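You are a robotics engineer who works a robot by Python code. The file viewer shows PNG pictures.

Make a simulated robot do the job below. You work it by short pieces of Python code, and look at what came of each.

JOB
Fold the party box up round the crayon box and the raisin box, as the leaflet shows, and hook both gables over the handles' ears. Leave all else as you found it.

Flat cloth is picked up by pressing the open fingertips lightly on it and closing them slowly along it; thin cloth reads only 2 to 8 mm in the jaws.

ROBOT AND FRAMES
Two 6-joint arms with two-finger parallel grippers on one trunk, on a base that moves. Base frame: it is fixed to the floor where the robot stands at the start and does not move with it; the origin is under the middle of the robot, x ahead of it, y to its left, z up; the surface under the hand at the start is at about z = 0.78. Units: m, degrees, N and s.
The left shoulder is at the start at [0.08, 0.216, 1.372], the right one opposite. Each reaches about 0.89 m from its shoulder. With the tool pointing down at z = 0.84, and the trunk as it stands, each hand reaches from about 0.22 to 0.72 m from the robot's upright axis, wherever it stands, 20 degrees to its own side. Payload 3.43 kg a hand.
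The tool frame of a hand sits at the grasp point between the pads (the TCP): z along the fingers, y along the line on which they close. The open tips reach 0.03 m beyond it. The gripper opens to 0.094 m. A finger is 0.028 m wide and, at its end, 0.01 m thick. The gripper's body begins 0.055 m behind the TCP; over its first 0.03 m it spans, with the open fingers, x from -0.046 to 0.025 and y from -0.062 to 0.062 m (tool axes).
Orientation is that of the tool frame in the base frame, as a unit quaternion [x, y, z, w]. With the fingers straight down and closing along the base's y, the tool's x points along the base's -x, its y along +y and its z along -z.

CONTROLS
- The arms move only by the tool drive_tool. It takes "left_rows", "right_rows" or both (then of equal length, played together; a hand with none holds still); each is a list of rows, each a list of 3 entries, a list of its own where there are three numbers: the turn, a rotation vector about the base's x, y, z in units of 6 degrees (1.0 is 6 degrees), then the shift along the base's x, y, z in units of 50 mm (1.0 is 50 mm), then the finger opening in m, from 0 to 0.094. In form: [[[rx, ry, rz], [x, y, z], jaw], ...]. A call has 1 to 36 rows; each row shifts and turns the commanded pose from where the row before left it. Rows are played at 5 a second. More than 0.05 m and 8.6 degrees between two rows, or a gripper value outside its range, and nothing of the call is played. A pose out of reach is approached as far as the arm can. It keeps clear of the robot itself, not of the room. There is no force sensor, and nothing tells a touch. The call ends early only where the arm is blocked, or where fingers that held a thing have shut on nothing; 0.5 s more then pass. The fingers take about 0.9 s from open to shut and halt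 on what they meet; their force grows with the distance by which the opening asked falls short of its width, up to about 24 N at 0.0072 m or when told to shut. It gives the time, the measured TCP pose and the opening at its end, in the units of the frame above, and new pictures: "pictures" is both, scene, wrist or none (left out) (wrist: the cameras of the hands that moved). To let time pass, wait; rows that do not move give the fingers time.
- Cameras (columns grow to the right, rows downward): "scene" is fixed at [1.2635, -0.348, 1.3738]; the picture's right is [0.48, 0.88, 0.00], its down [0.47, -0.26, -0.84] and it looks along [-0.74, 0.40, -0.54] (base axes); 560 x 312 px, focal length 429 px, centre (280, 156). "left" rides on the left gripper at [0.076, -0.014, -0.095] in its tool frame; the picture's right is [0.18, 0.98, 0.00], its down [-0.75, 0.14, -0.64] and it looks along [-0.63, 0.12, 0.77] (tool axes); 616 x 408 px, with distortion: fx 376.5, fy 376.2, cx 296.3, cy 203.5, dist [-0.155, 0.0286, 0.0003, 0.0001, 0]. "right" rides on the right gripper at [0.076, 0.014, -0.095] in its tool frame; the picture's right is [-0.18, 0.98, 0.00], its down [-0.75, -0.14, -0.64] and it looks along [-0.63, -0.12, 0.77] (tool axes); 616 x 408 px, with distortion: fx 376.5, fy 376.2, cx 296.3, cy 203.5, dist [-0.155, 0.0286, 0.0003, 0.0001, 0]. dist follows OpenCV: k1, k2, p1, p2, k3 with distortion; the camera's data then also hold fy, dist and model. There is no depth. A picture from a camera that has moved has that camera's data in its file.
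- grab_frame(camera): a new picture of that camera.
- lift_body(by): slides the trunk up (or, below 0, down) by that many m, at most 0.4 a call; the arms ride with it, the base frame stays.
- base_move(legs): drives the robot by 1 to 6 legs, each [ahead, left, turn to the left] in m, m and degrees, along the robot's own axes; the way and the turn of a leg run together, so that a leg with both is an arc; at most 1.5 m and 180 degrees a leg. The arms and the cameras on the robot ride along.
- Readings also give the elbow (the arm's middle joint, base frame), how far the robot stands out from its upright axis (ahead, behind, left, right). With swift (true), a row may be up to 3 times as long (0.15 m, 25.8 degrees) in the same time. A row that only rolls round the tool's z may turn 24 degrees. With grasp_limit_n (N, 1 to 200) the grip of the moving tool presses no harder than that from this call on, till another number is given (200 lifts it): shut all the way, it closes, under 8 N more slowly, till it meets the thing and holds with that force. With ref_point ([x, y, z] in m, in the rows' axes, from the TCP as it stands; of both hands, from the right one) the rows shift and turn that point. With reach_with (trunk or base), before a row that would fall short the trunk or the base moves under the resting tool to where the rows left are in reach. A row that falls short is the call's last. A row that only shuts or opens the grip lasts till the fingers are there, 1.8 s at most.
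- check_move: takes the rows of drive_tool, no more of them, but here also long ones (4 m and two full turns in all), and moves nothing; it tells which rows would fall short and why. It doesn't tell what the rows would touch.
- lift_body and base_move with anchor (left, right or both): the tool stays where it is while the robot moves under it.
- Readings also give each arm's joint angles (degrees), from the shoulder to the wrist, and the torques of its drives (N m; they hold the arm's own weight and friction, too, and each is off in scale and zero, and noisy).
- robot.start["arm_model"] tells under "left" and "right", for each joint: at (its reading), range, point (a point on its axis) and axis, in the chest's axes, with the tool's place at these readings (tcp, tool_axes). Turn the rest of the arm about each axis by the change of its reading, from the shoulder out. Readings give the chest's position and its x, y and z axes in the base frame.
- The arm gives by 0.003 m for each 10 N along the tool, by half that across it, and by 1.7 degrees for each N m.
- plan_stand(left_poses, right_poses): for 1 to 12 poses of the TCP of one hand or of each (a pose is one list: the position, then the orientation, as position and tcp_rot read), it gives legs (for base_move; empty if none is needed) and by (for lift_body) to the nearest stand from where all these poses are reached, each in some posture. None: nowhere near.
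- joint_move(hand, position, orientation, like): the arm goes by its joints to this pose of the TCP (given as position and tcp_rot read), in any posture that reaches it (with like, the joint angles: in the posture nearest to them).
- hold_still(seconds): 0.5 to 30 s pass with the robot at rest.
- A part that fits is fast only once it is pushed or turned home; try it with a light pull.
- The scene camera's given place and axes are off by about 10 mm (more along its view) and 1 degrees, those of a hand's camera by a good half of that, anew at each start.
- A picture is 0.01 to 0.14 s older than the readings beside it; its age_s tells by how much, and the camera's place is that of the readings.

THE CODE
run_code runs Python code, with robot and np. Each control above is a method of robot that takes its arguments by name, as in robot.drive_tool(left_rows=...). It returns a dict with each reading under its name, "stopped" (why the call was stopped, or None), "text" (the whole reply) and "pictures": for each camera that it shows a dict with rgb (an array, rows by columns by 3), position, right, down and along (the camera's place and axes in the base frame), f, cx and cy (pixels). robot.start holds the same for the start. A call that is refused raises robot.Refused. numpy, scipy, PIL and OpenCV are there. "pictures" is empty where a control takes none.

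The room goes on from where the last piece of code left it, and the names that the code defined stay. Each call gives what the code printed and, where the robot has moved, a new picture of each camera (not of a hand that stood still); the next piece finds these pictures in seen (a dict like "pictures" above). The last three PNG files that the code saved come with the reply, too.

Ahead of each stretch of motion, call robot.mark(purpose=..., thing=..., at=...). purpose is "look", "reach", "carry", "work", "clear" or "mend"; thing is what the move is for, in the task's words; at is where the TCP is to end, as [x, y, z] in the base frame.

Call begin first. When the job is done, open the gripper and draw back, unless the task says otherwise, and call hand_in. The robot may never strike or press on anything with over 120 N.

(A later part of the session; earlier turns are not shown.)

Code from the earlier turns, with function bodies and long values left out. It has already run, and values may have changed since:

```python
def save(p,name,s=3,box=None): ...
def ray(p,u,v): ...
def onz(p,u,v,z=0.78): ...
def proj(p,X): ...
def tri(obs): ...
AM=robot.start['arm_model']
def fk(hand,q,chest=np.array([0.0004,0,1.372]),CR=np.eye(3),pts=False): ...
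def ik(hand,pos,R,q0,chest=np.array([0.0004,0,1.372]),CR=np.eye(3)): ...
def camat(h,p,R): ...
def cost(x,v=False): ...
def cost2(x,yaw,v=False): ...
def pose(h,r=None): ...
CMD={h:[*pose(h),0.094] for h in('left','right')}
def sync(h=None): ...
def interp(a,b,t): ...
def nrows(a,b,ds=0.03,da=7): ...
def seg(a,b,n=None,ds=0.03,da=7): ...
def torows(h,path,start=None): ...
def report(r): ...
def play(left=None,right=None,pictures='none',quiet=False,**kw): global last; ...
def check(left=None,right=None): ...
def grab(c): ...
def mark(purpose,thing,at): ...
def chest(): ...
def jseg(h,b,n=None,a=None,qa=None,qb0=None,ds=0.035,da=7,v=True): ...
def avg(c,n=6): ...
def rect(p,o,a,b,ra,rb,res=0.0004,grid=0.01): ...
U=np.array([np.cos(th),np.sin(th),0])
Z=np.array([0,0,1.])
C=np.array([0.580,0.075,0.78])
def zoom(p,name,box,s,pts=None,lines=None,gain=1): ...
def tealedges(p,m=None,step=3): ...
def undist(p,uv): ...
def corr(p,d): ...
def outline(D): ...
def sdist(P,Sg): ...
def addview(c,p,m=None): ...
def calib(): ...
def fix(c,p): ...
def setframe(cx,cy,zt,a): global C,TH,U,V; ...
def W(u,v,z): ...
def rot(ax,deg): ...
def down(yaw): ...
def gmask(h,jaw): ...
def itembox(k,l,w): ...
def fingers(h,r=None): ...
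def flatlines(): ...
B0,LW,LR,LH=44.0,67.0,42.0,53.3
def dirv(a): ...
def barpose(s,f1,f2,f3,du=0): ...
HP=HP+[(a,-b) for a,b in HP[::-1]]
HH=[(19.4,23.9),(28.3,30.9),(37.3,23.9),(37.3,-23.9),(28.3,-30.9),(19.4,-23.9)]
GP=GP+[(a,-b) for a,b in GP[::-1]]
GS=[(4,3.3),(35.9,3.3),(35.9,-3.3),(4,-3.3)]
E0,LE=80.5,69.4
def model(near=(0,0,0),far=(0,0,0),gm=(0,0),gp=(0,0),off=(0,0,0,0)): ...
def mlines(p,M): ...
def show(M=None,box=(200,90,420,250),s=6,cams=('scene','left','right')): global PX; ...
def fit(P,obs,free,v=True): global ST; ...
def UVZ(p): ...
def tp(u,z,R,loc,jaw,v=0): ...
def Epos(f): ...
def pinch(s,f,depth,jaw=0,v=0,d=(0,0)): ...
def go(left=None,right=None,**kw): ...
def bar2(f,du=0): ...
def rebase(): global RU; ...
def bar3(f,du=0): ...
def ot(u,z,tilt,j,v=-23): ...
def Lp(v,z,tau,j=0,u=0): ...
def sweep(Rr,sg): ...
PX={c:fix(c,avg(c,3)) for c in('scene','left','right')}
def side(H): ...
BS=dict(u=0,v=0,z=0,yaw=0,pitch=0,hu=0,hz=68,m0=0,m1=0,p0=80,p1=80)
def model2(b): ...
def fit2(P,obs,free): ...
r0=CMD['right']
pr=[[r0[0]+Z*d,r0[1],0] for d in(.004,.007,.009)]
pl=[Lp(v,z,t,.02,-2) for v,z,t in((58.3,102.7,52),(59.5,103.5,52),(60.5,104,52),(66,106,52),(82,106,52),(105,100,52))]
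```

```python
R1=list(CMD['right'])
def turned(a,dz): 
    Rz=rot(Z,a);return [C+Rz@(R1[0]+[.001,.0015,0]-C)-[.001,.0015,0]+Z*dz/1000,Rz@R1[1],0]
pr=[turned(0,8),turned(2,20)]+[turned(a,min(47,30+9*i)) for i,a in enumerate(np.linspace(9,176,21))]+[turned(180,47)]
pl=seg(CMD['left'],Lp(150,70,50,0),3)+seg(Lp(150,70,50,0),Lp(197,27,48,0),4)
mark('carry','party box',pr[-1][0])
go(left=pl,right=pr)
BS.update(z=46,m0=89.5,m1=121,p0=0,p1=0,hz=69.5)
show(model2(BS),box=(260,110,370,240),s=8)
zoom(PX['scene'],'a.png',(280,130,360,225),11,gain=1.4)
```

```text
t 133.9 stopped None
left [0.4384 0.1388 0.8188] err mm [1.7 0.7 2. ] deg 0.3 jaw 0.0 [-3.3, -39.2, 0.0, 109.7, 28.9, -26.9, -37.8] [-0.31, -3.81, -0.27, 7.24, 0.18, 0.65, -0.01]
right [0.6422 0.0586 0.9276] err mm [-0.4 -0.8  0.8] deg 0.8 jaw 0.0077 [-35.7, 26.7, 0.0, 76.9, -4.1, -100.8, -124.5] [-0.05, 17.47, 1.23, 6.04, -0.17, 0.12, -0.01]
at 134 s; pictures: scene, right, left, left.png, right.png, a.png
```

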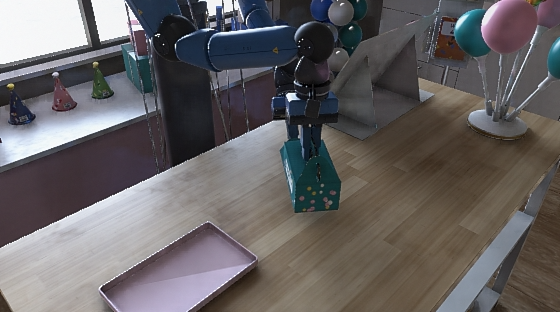

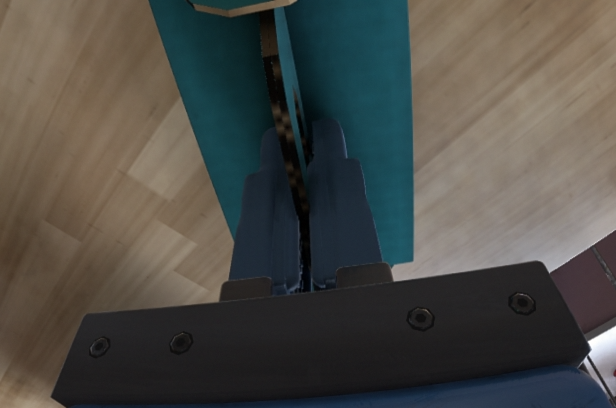

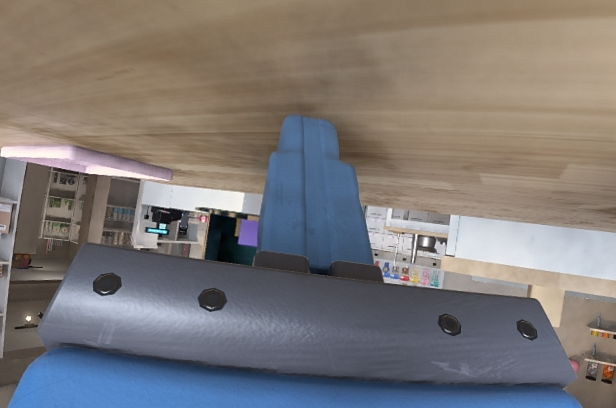

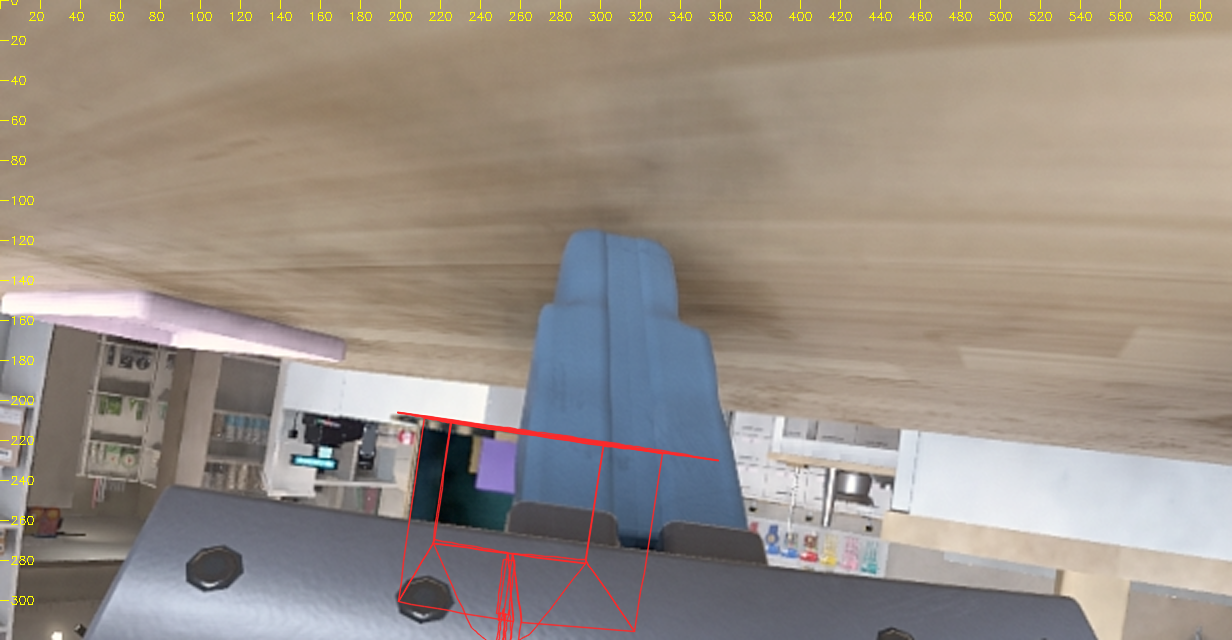

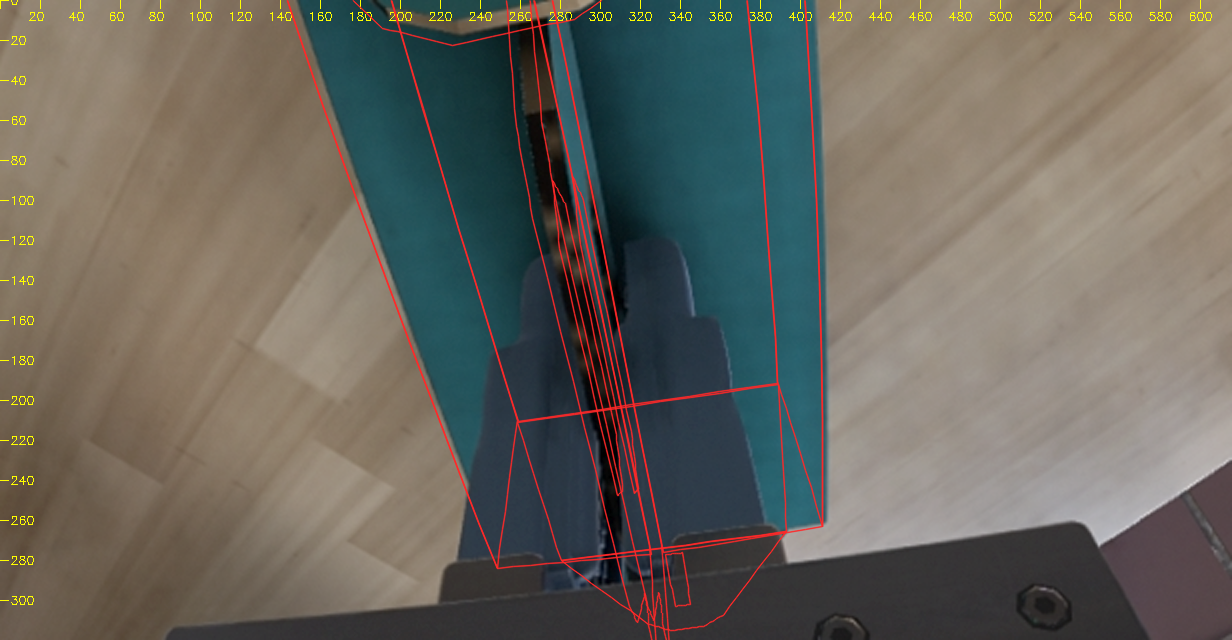

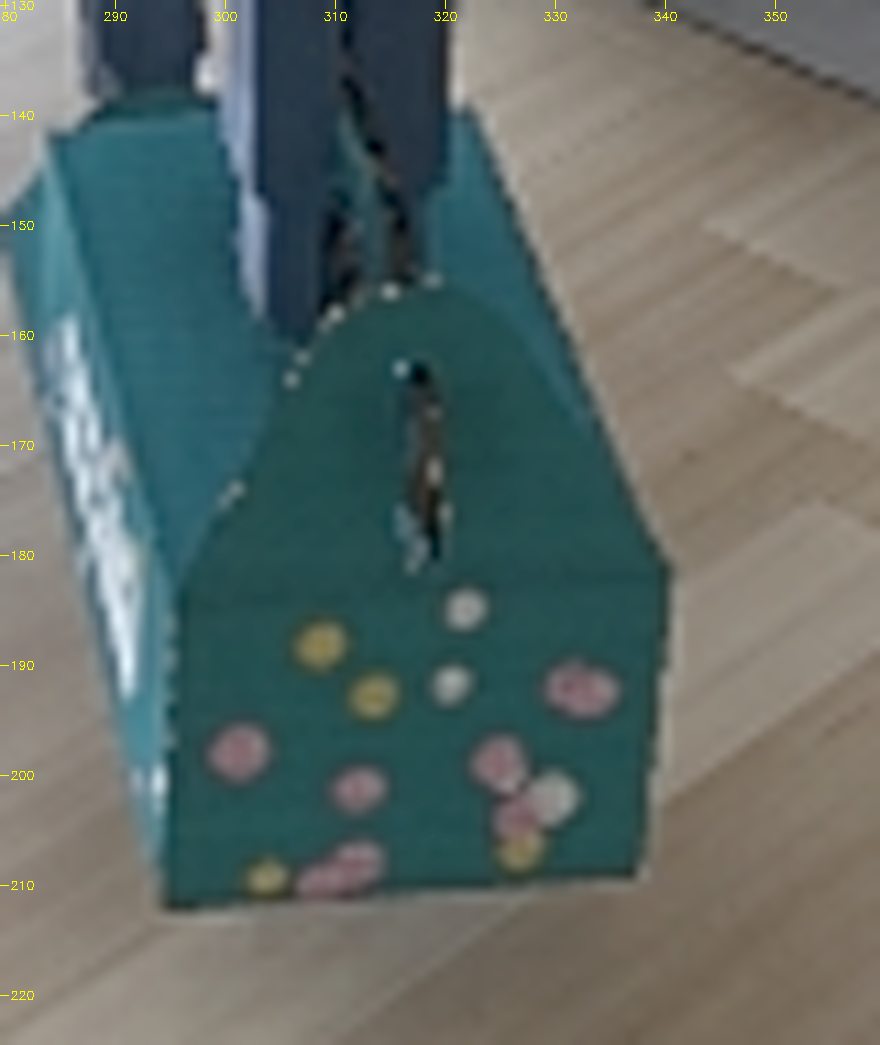

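```python
pl=[Lp(v,z,48,0,-2) for v,z in((188,26),(187,26),(186,26),(184,27),(178,30),(165,35),(148,39),(131,43))]
pl+=[Lp(82+63*np.cos(np.radians(a)),63*np.sin(np.radians(a)),t,j,-3) for a,t,j in((51,50,0),(62,52,.02),(73,54,.02),(81,55,.02),(86,55,.02))]
pr=[turned(180,d) for d in(45,32,17,6,0.5)]
mark('work','party box second end wall',pl[-1][0])
go(left=pl,right=pr)
BS.update(z=0,p0=85,p1=85,u=-1)
show(model2(BS),box=(260,110,370,240),s=8)
zoom(PX['left'],'right.png',(180,10,420,290),4.5,gain=1.3)
```

```text
t 136.9 stopped None
left [0.539  0.0974 0.8497] err mm [0.6 0.5 0.9] deg 0.3 jaw 0.0197 [-13.3, -26.5, 0.0, 106.5, 13.6, -26.1, -16.4] [-0.75, 0.46, -0.01, 7.46, -0.11, 0.89, 0.06]
right [0.6437 0.0603 0.8832] err mm [1.1 0.9 2.9] deg 0.8 jaw 0.0077 [-35.5, 26.5, 0.0, 69.3, -3.7, -93.0, -124.2] [-0.5, 14.47, 1.2, 4.82, 0.02, -0.16, -0.03]
at 137 s; pictures: scene, right, left, scene.png, left.png, right.png
```

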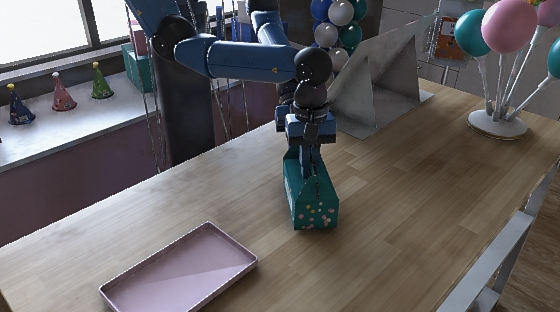

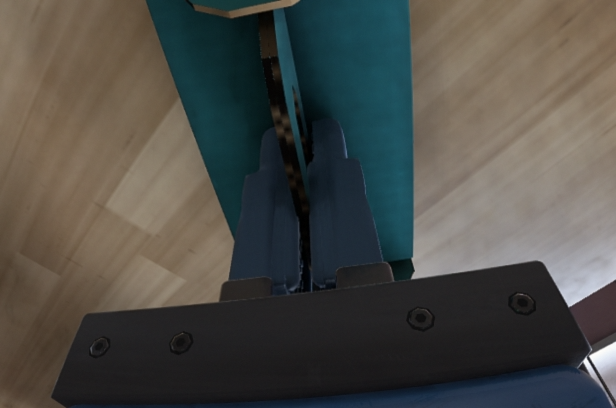

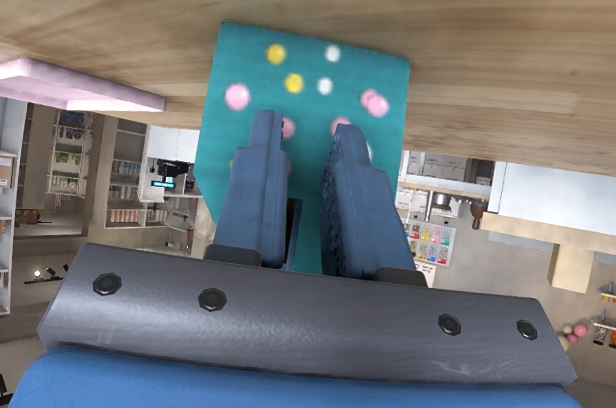

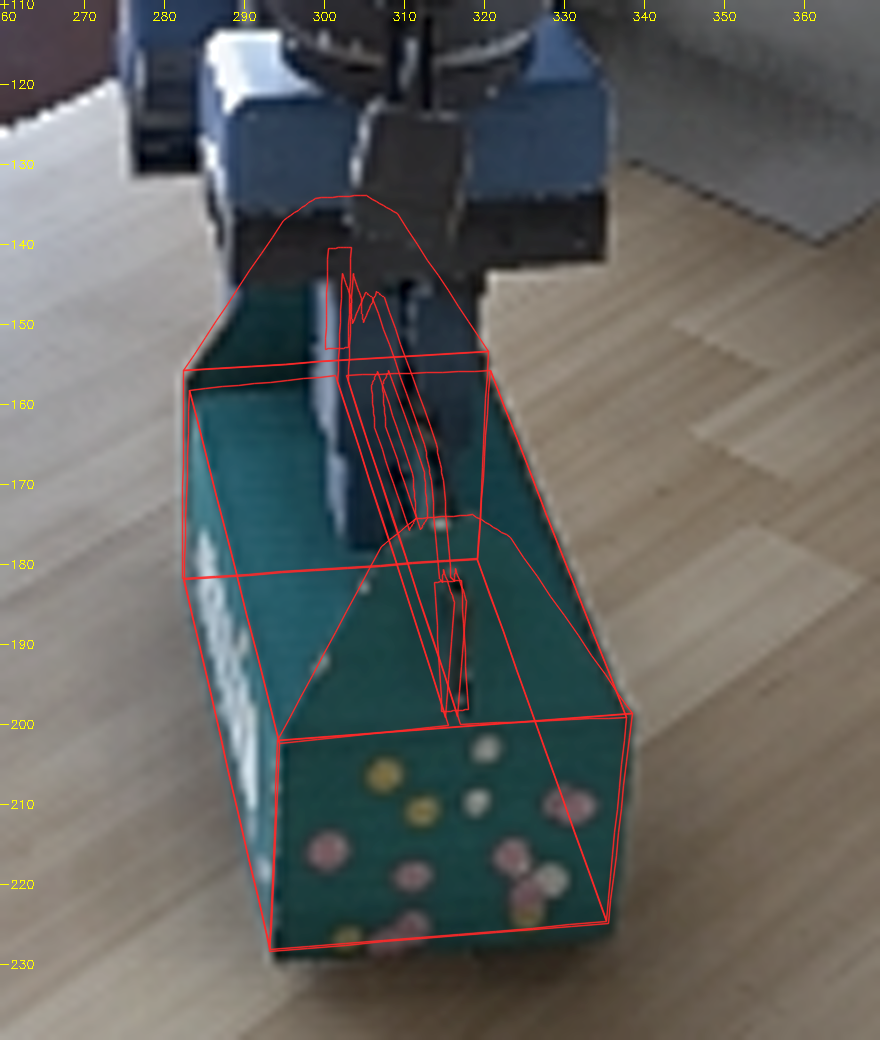

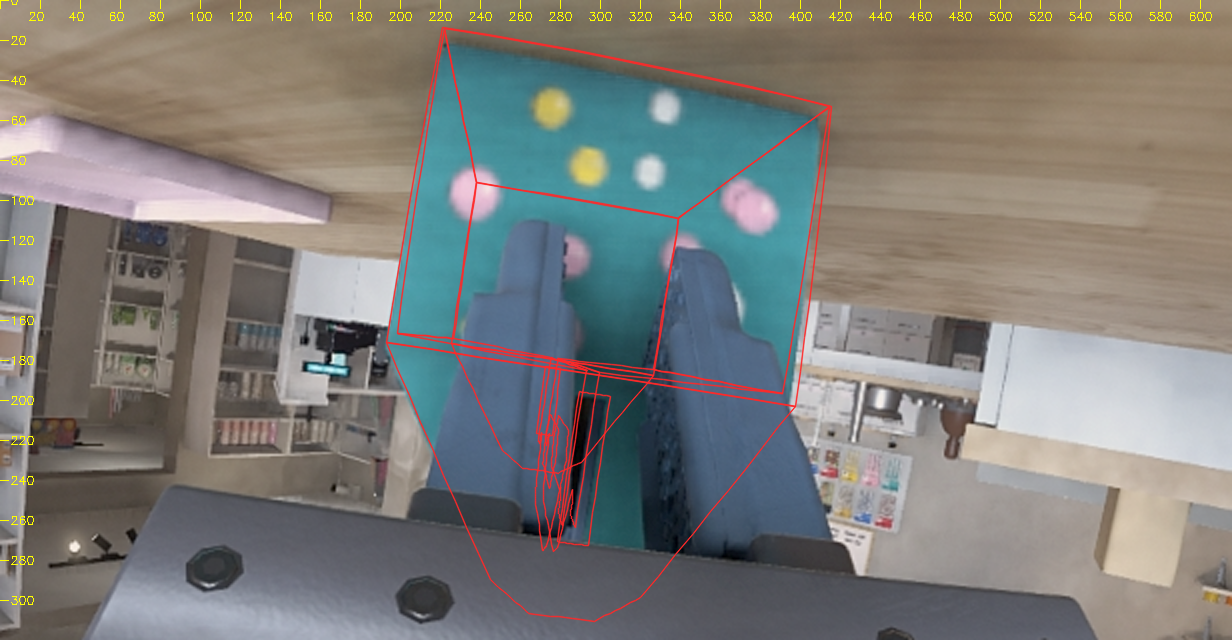

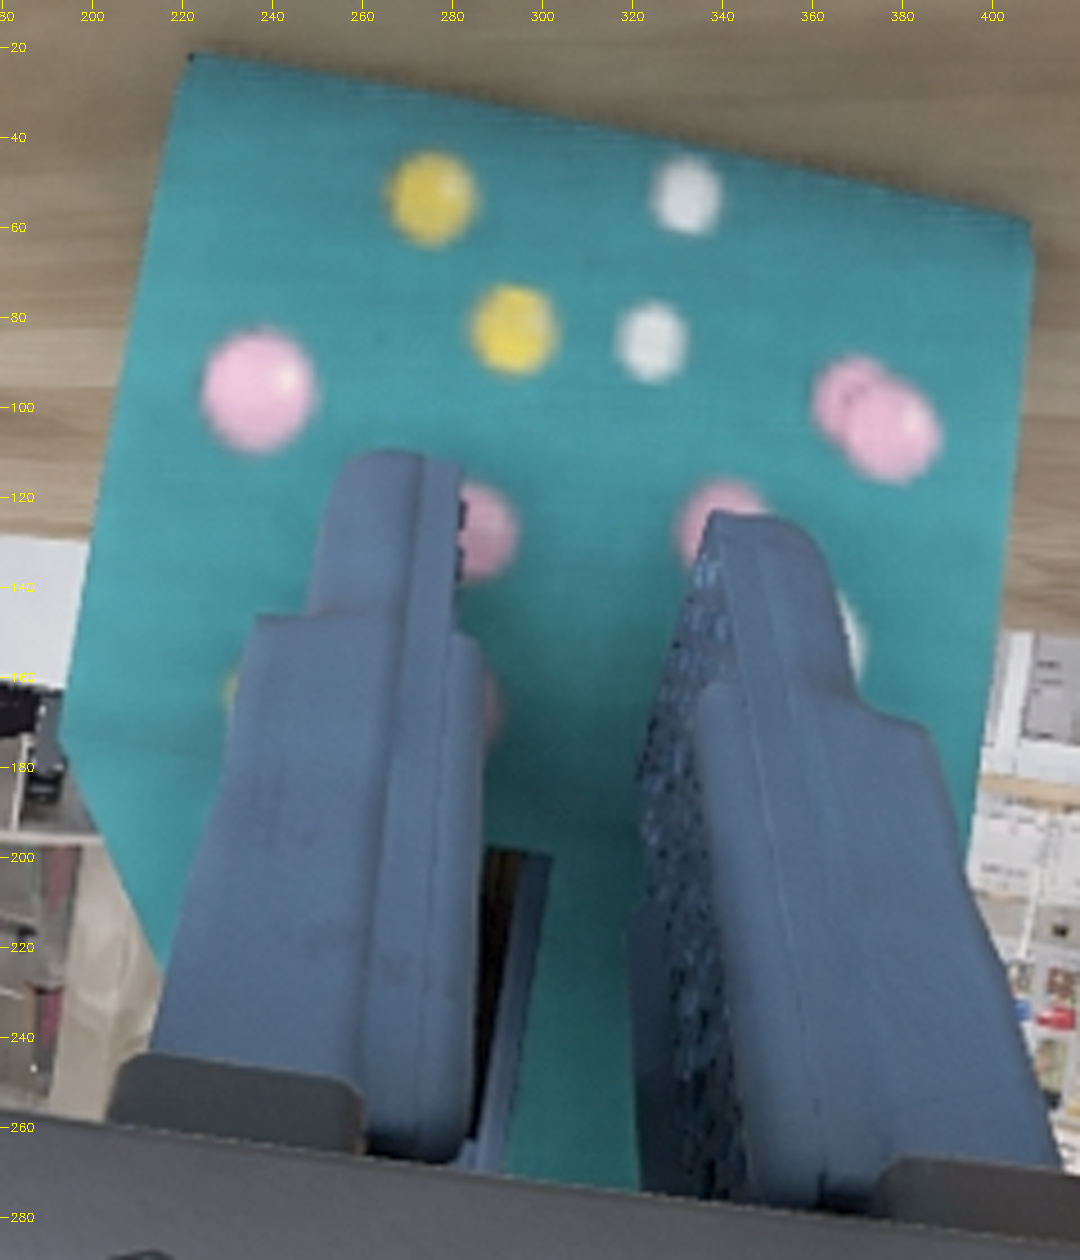

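```python
fit2(PX,[('scene','base',2,(293.7,229.3)),('scene','base',1,(336.2,225.8)),('scene','me',2,(294.5,202.3)),('scene','me',1,(339,199.5)),('scene','nw',1,(283.3,159.3)),('scene','pe',2,(282.7,156)),
('left','pe',3,(222,22.5)),('left','pe',0,(409,60.5)),('left','pe',2,(192.5,173.5)),('left','ps',0,(302.3,199.7)),('right','nw',1,(412.5,258))],['u','v','z','yaw','pitch','p0'])
M=model2(BS);print('ear',proj(PX['left'],M['fh'][1]),UVZ(pose('right')[0]))
```

```text
{'u': -1.2, 'v': -7.0, 'z': 2.6, 'yaw': -0.2, 'pitch': -0.7, 'hu': 0.0, 'hz': 69.5, 'm0': 89.5, 'm1': 121.0, 'p0': 82.3, 'p1': 85.0}
[0.1 0.1 0.3 0.3 0.3 0.1 0.6 0.3 0.9 1.  3.7]
ear [[285.4182 263.5862]] [ -0.4056   7.224  103.4   ]
at 137 s; pictures: none, as the robot has not moved
```

```python
DV=-6
def L2(v,z,t=55): return Lp(v+DV,z,t,.02,-3)
pl=[L2(v,z) for v,z in((85,63),(83,65),(83.5,76),(83,88),(80.5,97),(76,101),(73,103))]
pr=[turned(180,d) for d in(-1,-3)]
mark('work','party box second gable',pl[-1][0])
go(left=pl,right=pr)
BS.update(z=0,v=-6,pitch=0,p0=88,p1=108,hz=69.5)
show(model2(BS),box=(260,110,370,240),s=8,cams=('right','left'))
zoom(PX['left'],'a.png',(180,10,420,290),4.5,gain=1.3)
```

```text
t 138.8 stopped None
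left [0.5563 0.0906 0.8895] err mm [-0.2  0.5  0.6] deg 0.1 jaw 0.0199 [-14.1, -25.0, 0.0, 112.8, 9.6, -33.4, -11.7] [-0.96, 3.3, -0.34, 9.24, 0.02, 1.27, 0.05]
right [0.643  0.0596 0.8796] err mm [0.4 0.2 2.8] deg 0.9 jaw 0.0077 [-35.4, 26.5, 0.0, 68.7, -3.6, -92.5, -124.1] [-1.22, 13.07, 1.37, 4.29, 0.39, -0.31, -0.05]
at 139 s; pictures: scene, left, right.png, left.png, a.png
```

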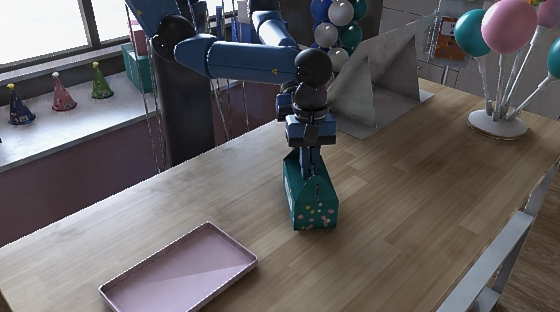

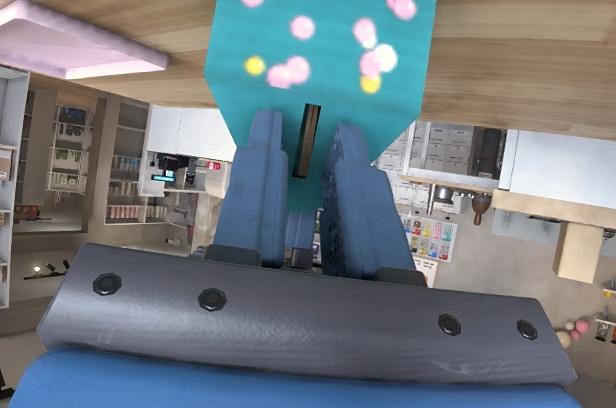

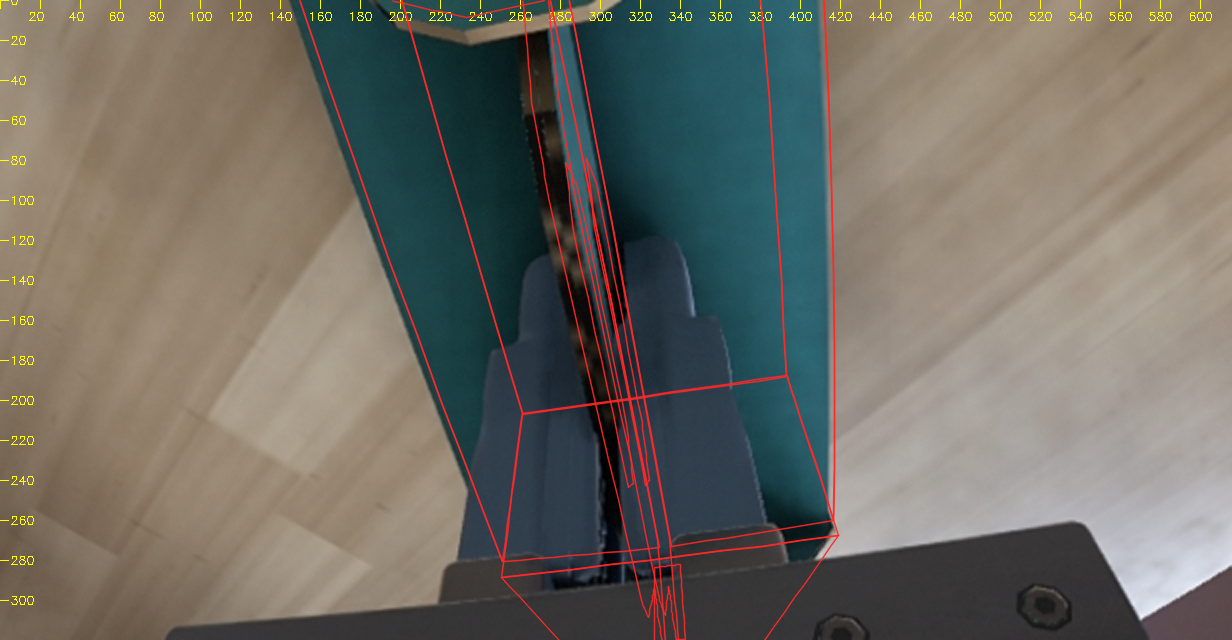

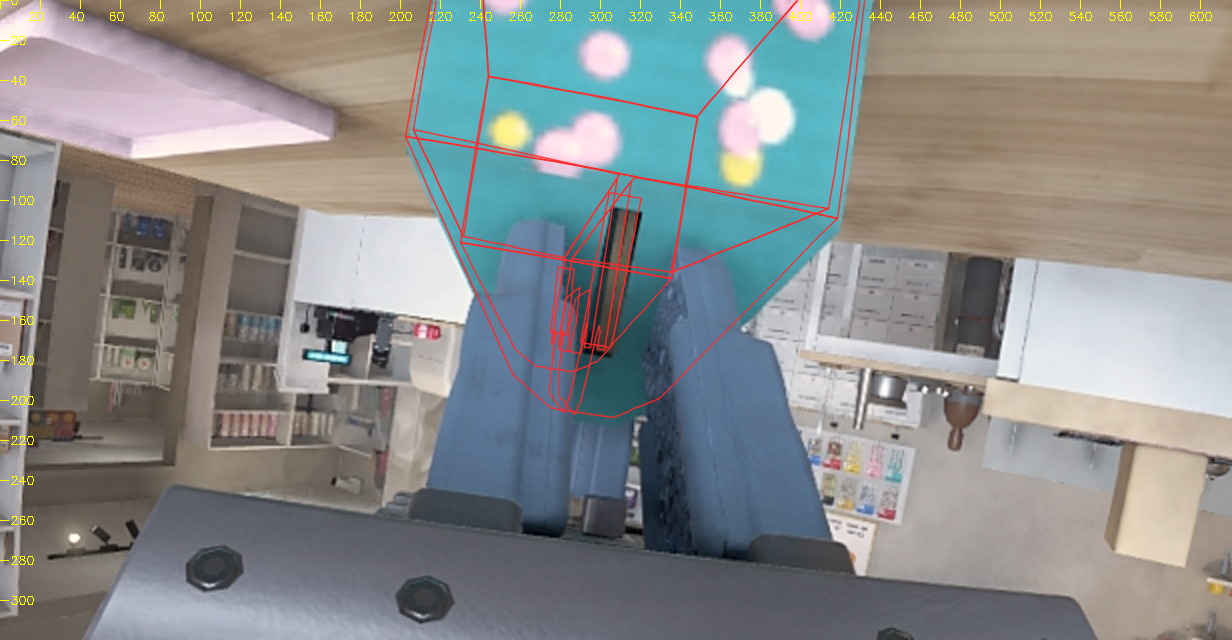

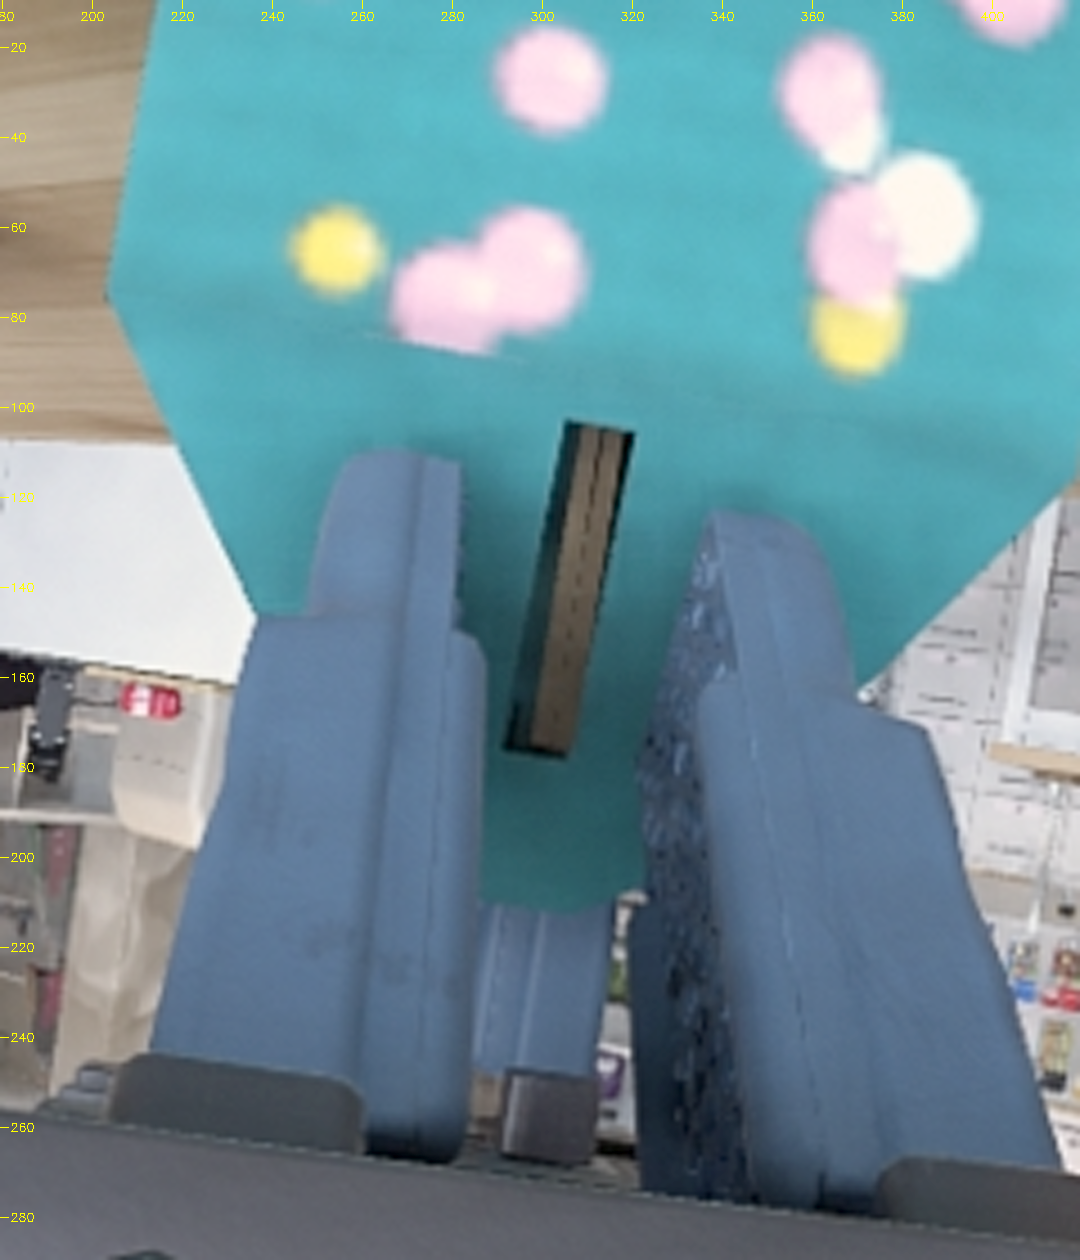

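```python
pl=[L2(v,z,t) for v,z,t in((69,103,54),(64,103,53),(58.5,102.3,52))]
pr=[turned(180,d) for d in(-4,-4.5,-4.5)]
mark('work','party box second gable',pl[-1][0])
go(left=pl,right=pr)
BS.update(p0=89.5,p1=124,hz=68)
show(model2(BS),box=(260,110,370,240),s=8,cams=('right','left'))
zoom(PX['left'],'a.png',(180,10,420,290),4.5,gain=1.3)
```

```text
t 139.8 stopped None
left [0.5681 0.0858 0.8899] err mm [-2.4  0.9 -0. ] deg 0.2 jaw 0.02 [-14.5, -22.1, 0.0, 112.7, 7.7, -39.0, -9.9] [-0.27, 6.03, -0.31, 8.47, 0.12, 1.55, 0.01]
right [0.6443 0.0595 0.8781] err mm [1.7 0.1 2.8] deg 0.9 jaw 0.0077 [-35.3, 26.6, 0.0, 68.2, -3.6, -92.2, -124.2] [-2.66, 13.91, 1.21, 4.73, 0.73, -0.17, -0.04]
at 140 s; pictures: scene, left, right.png, left.png, a.png
```

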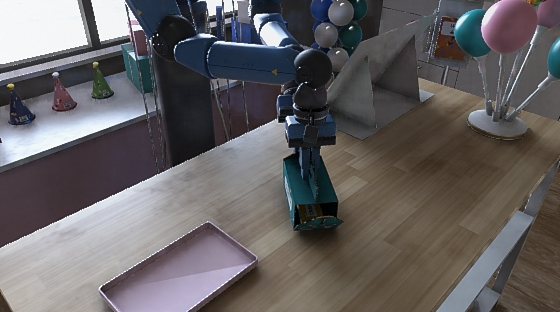

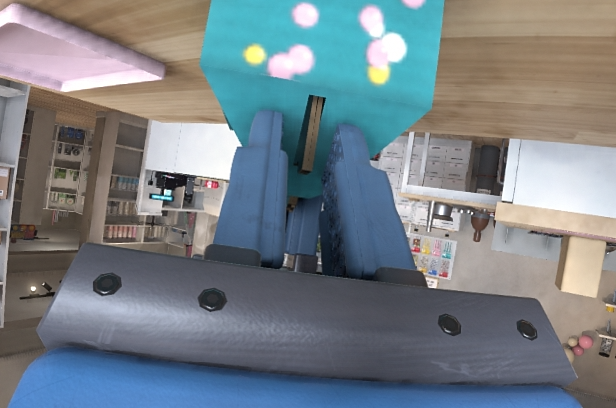

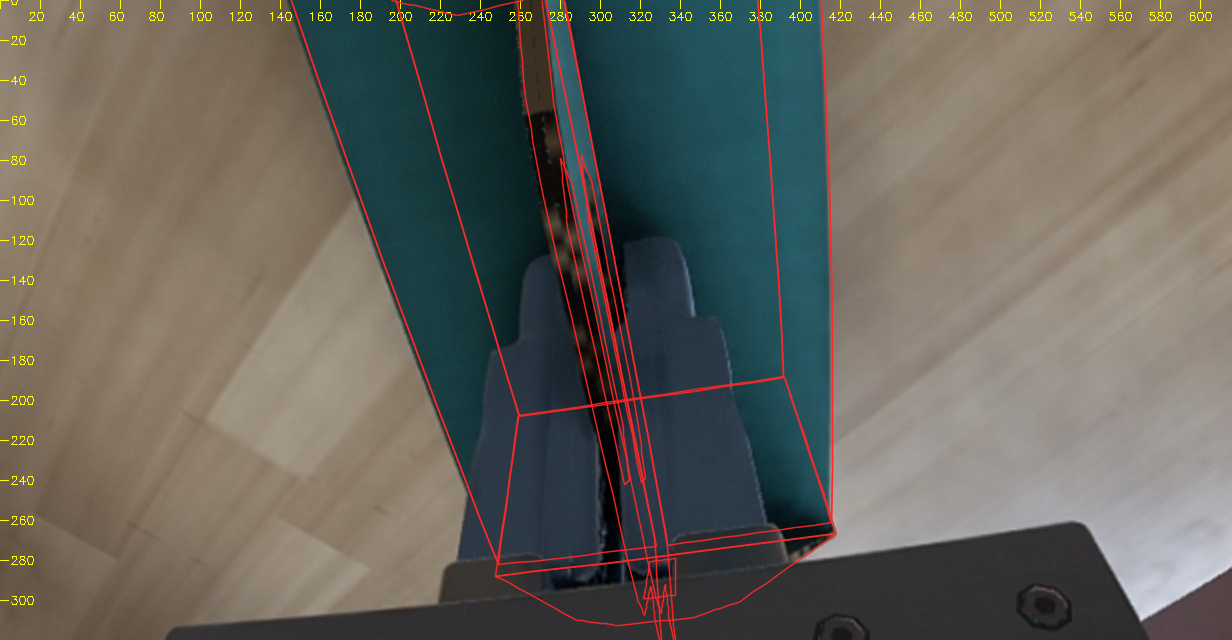

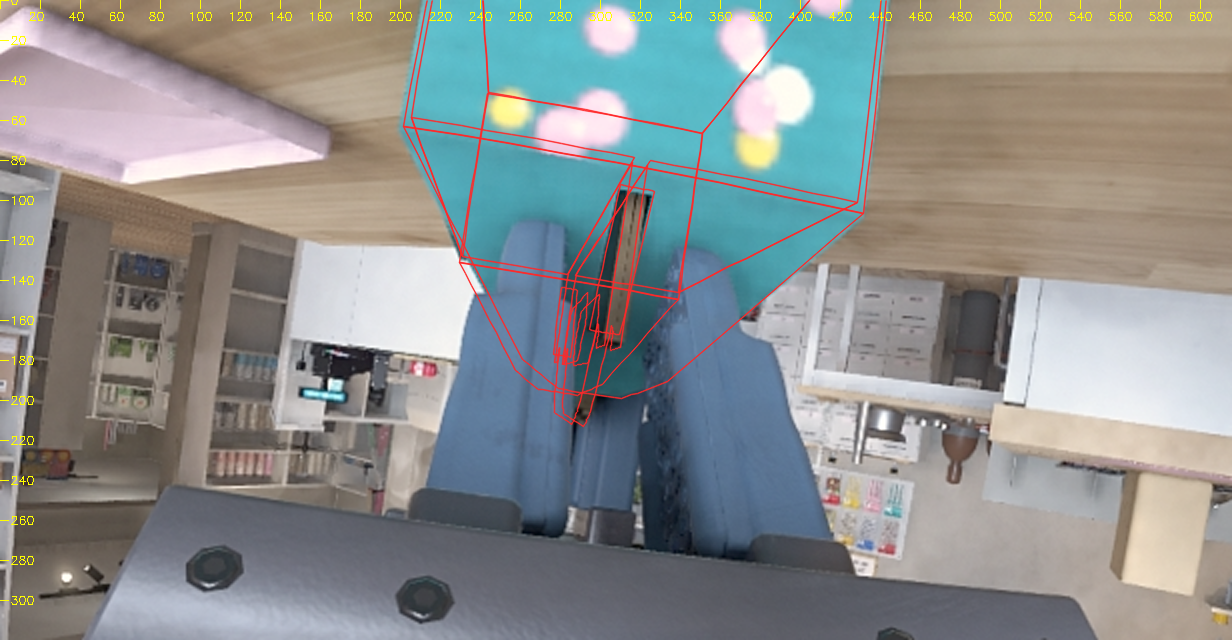

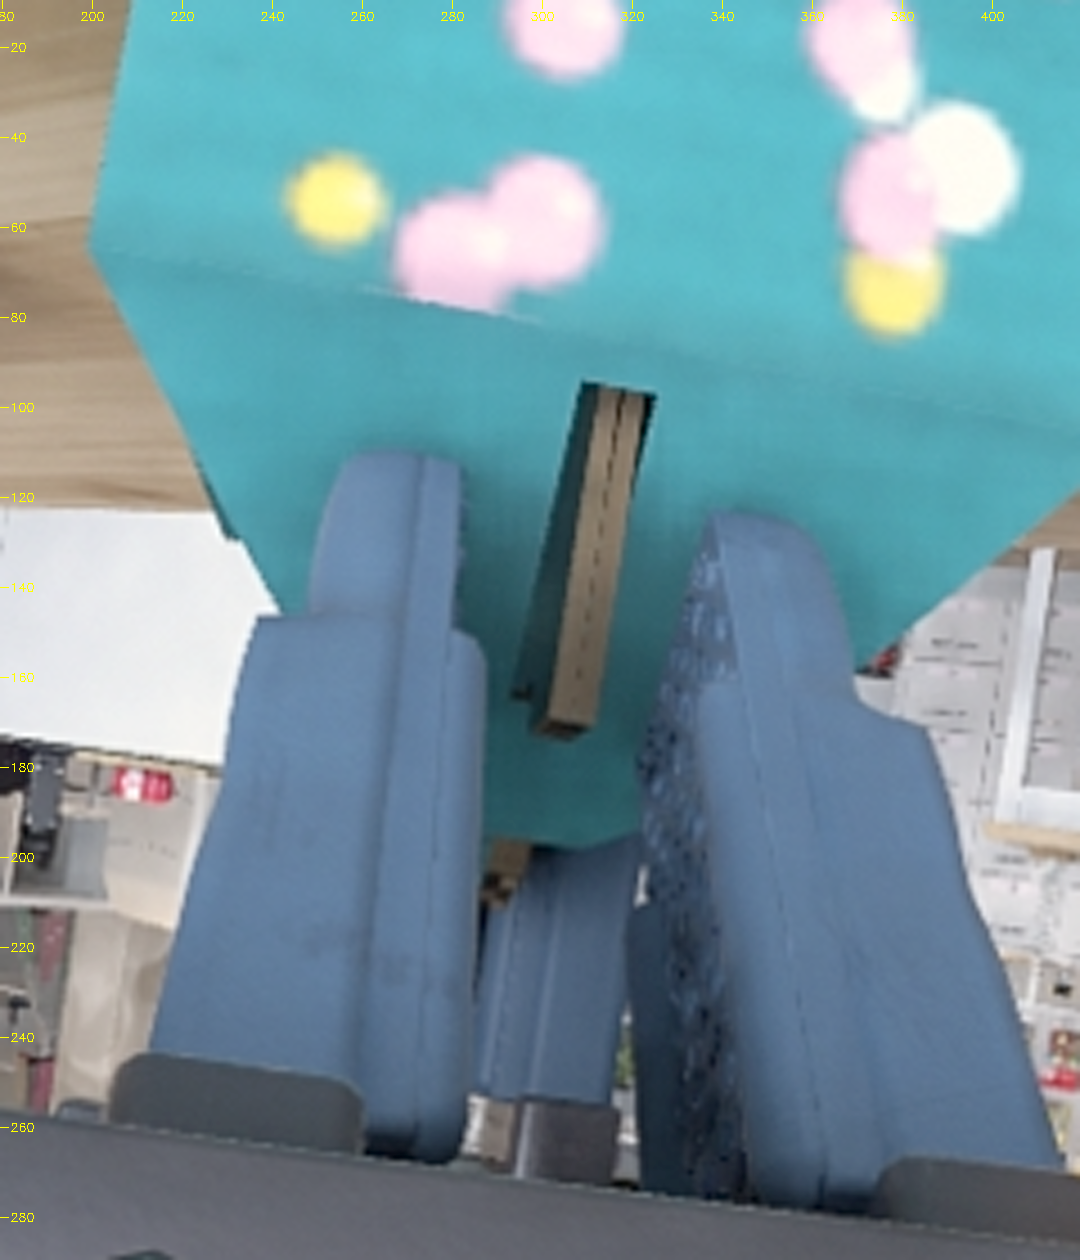

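```python
PX={c:fix(c,avg(c)) for c in ('scene','left','right')}
zoom(PX['scene'],'scene.png',(220,70,420,250),6,gain=1.25)
zoom(PX['left'],'left.png',(0,0,616,408),2,gain=1.25)
zoom(PX['right'],'right.png',(0,0,616,408),2,gain=1.25)
print(AM['right']['range'],AM['left']['range'])
```

```text
[[-107.0, 107.0], [-66.0, 124.0], [0.0, 0.0], [2.0, 147.0], [-164.0, 164.0], [-115.0, 115.0], [-172.0, 172.0]] [[-107.0, 107.0], [-66.0, 124.0], [0.0, 0.0], [2.0, 147.0], [-164.0, 164.0], [-115.0, 115.0], [-172.0, 172.0]]
at 140 s; pictures: scene.png, left.png, right.png
```

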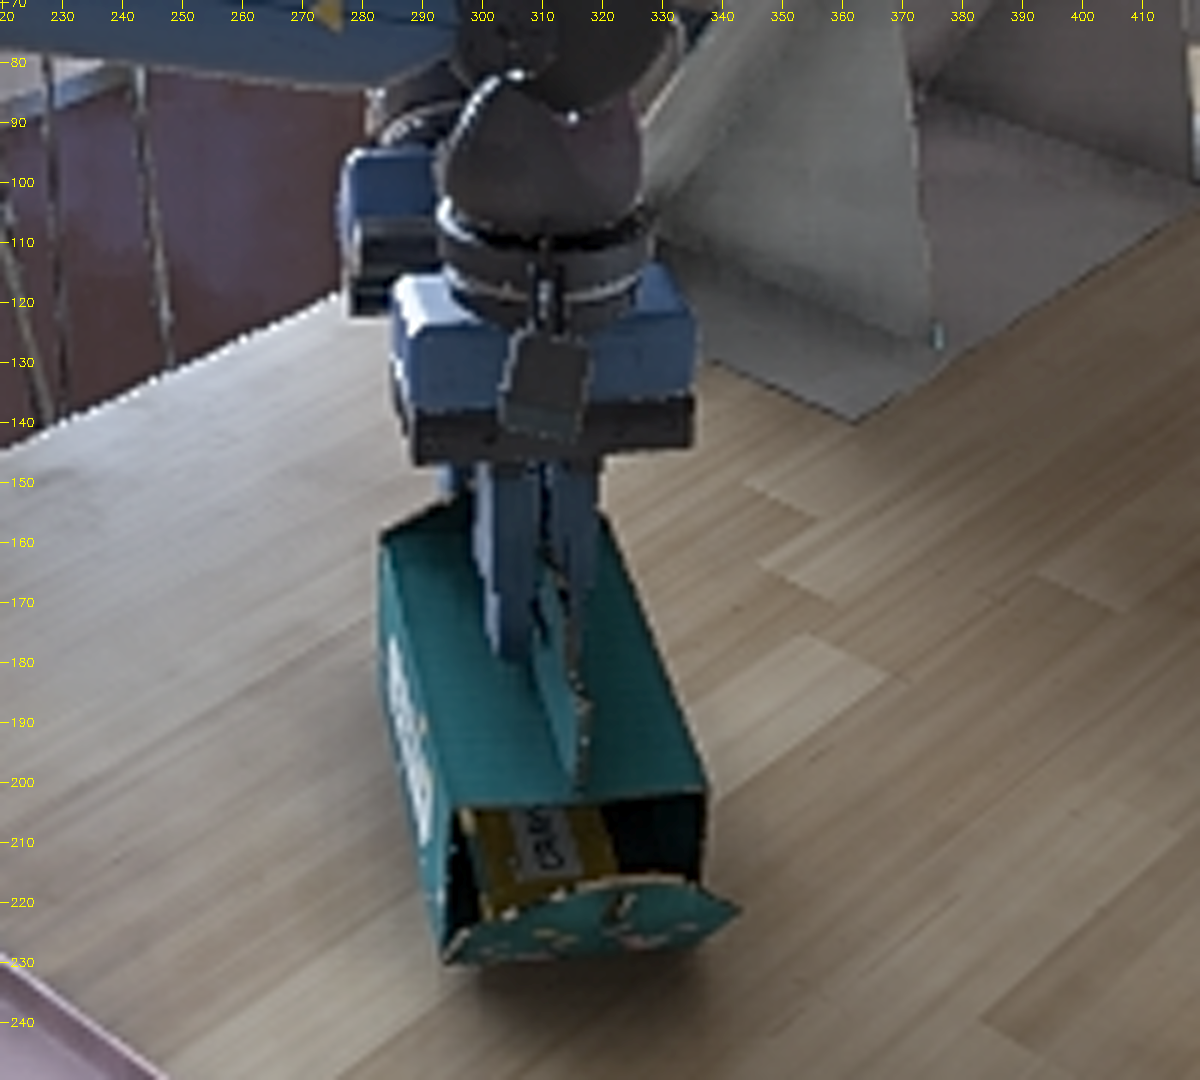

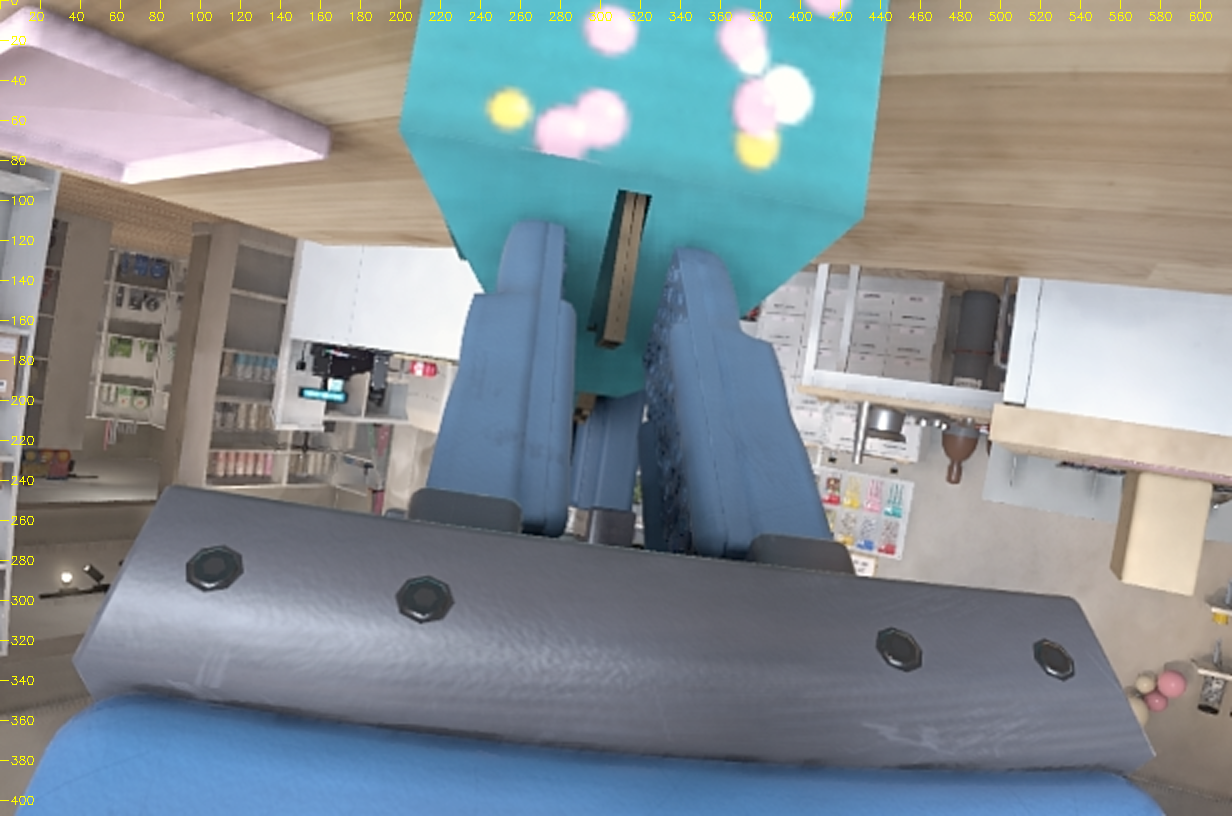

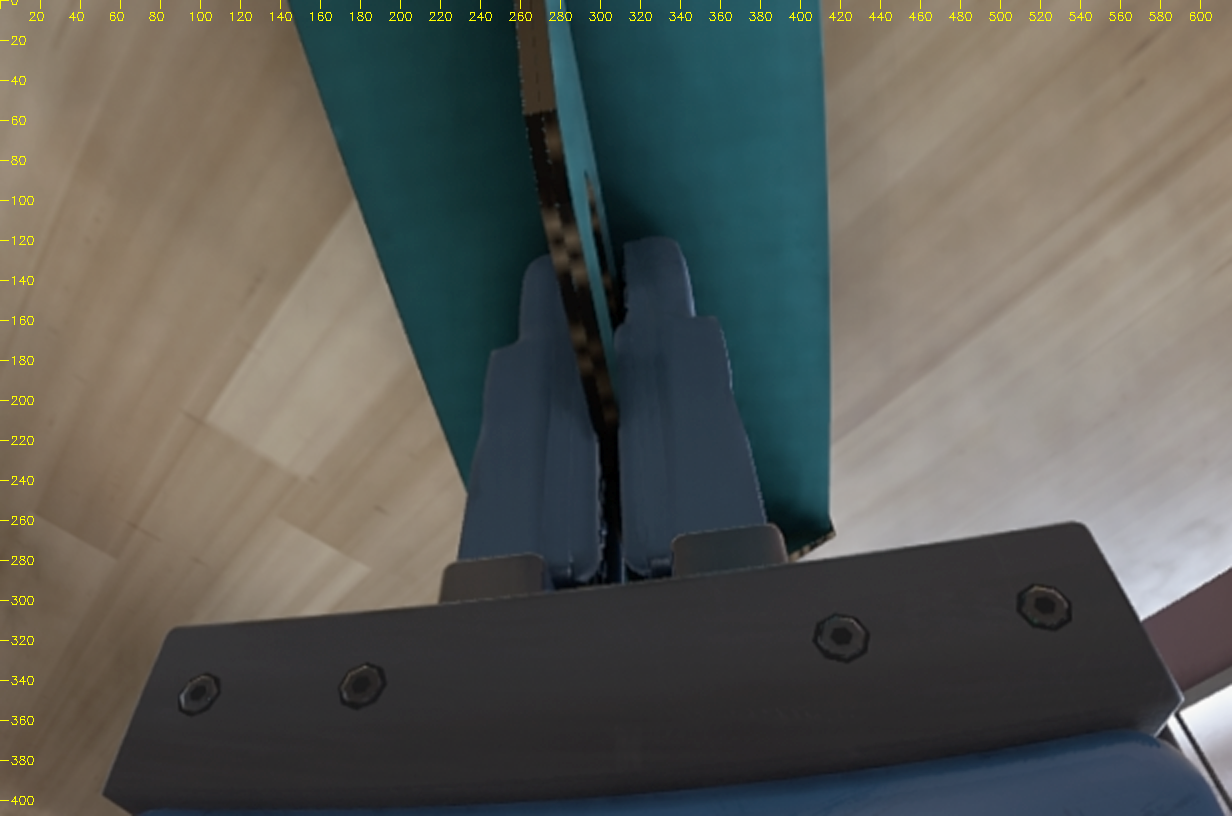

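```python
print('HP',HP);print('HH',HH);print('GP',GP);print('GS',GS);print(B0,E0,LW,LR,LE)
BS.update(m0=40,m1=58)
M=model2(BS)
zoom(PX['scene'],'scene.png',(270,140,360,245),10,lines=mlines(PX['scene'],M),gain=1.4)
zoom(PX['scene'],'scene2.png',(270,140,360,245),10,gain=1.5)
zoom(PX['left'],'left.png',(160,0,480,240),4,lines=mlines(PX['left'],M),gain=1.1)
```

```text
HP [(0, 76.3), (35.6, 76.8), (35.6, 63.1), (31.7, 63.1), (30.2, 59.3), (49.2, 44.7), (53.3, 34.9), (53.3, -34.9), (49.2, -44.7), (30.2, -59.3), (31.7, -63.1), (35.6, -63.1), (35.6, -76.8), (0, -76.3)]
HH [(19.4, 23.9), (28.3, 30.9), (37.3, 23.9), (37.3, -23.9), (28.3, -30.9), (19.4, -23.9)]
GP [(0, 44.3), (45.6, 16.1), (51.8, 7.1), (51.8, -7.1), (45.6, -16.1), (0, -44.3)]
GS [(4, 3.3), (35.9, 3.3), (35.9, -3.3), (4, -3.3)]
44.0 80.5 67.0 42.0 69.4
at 140 s; pictures: scene.png, scene2.png, left.png
```

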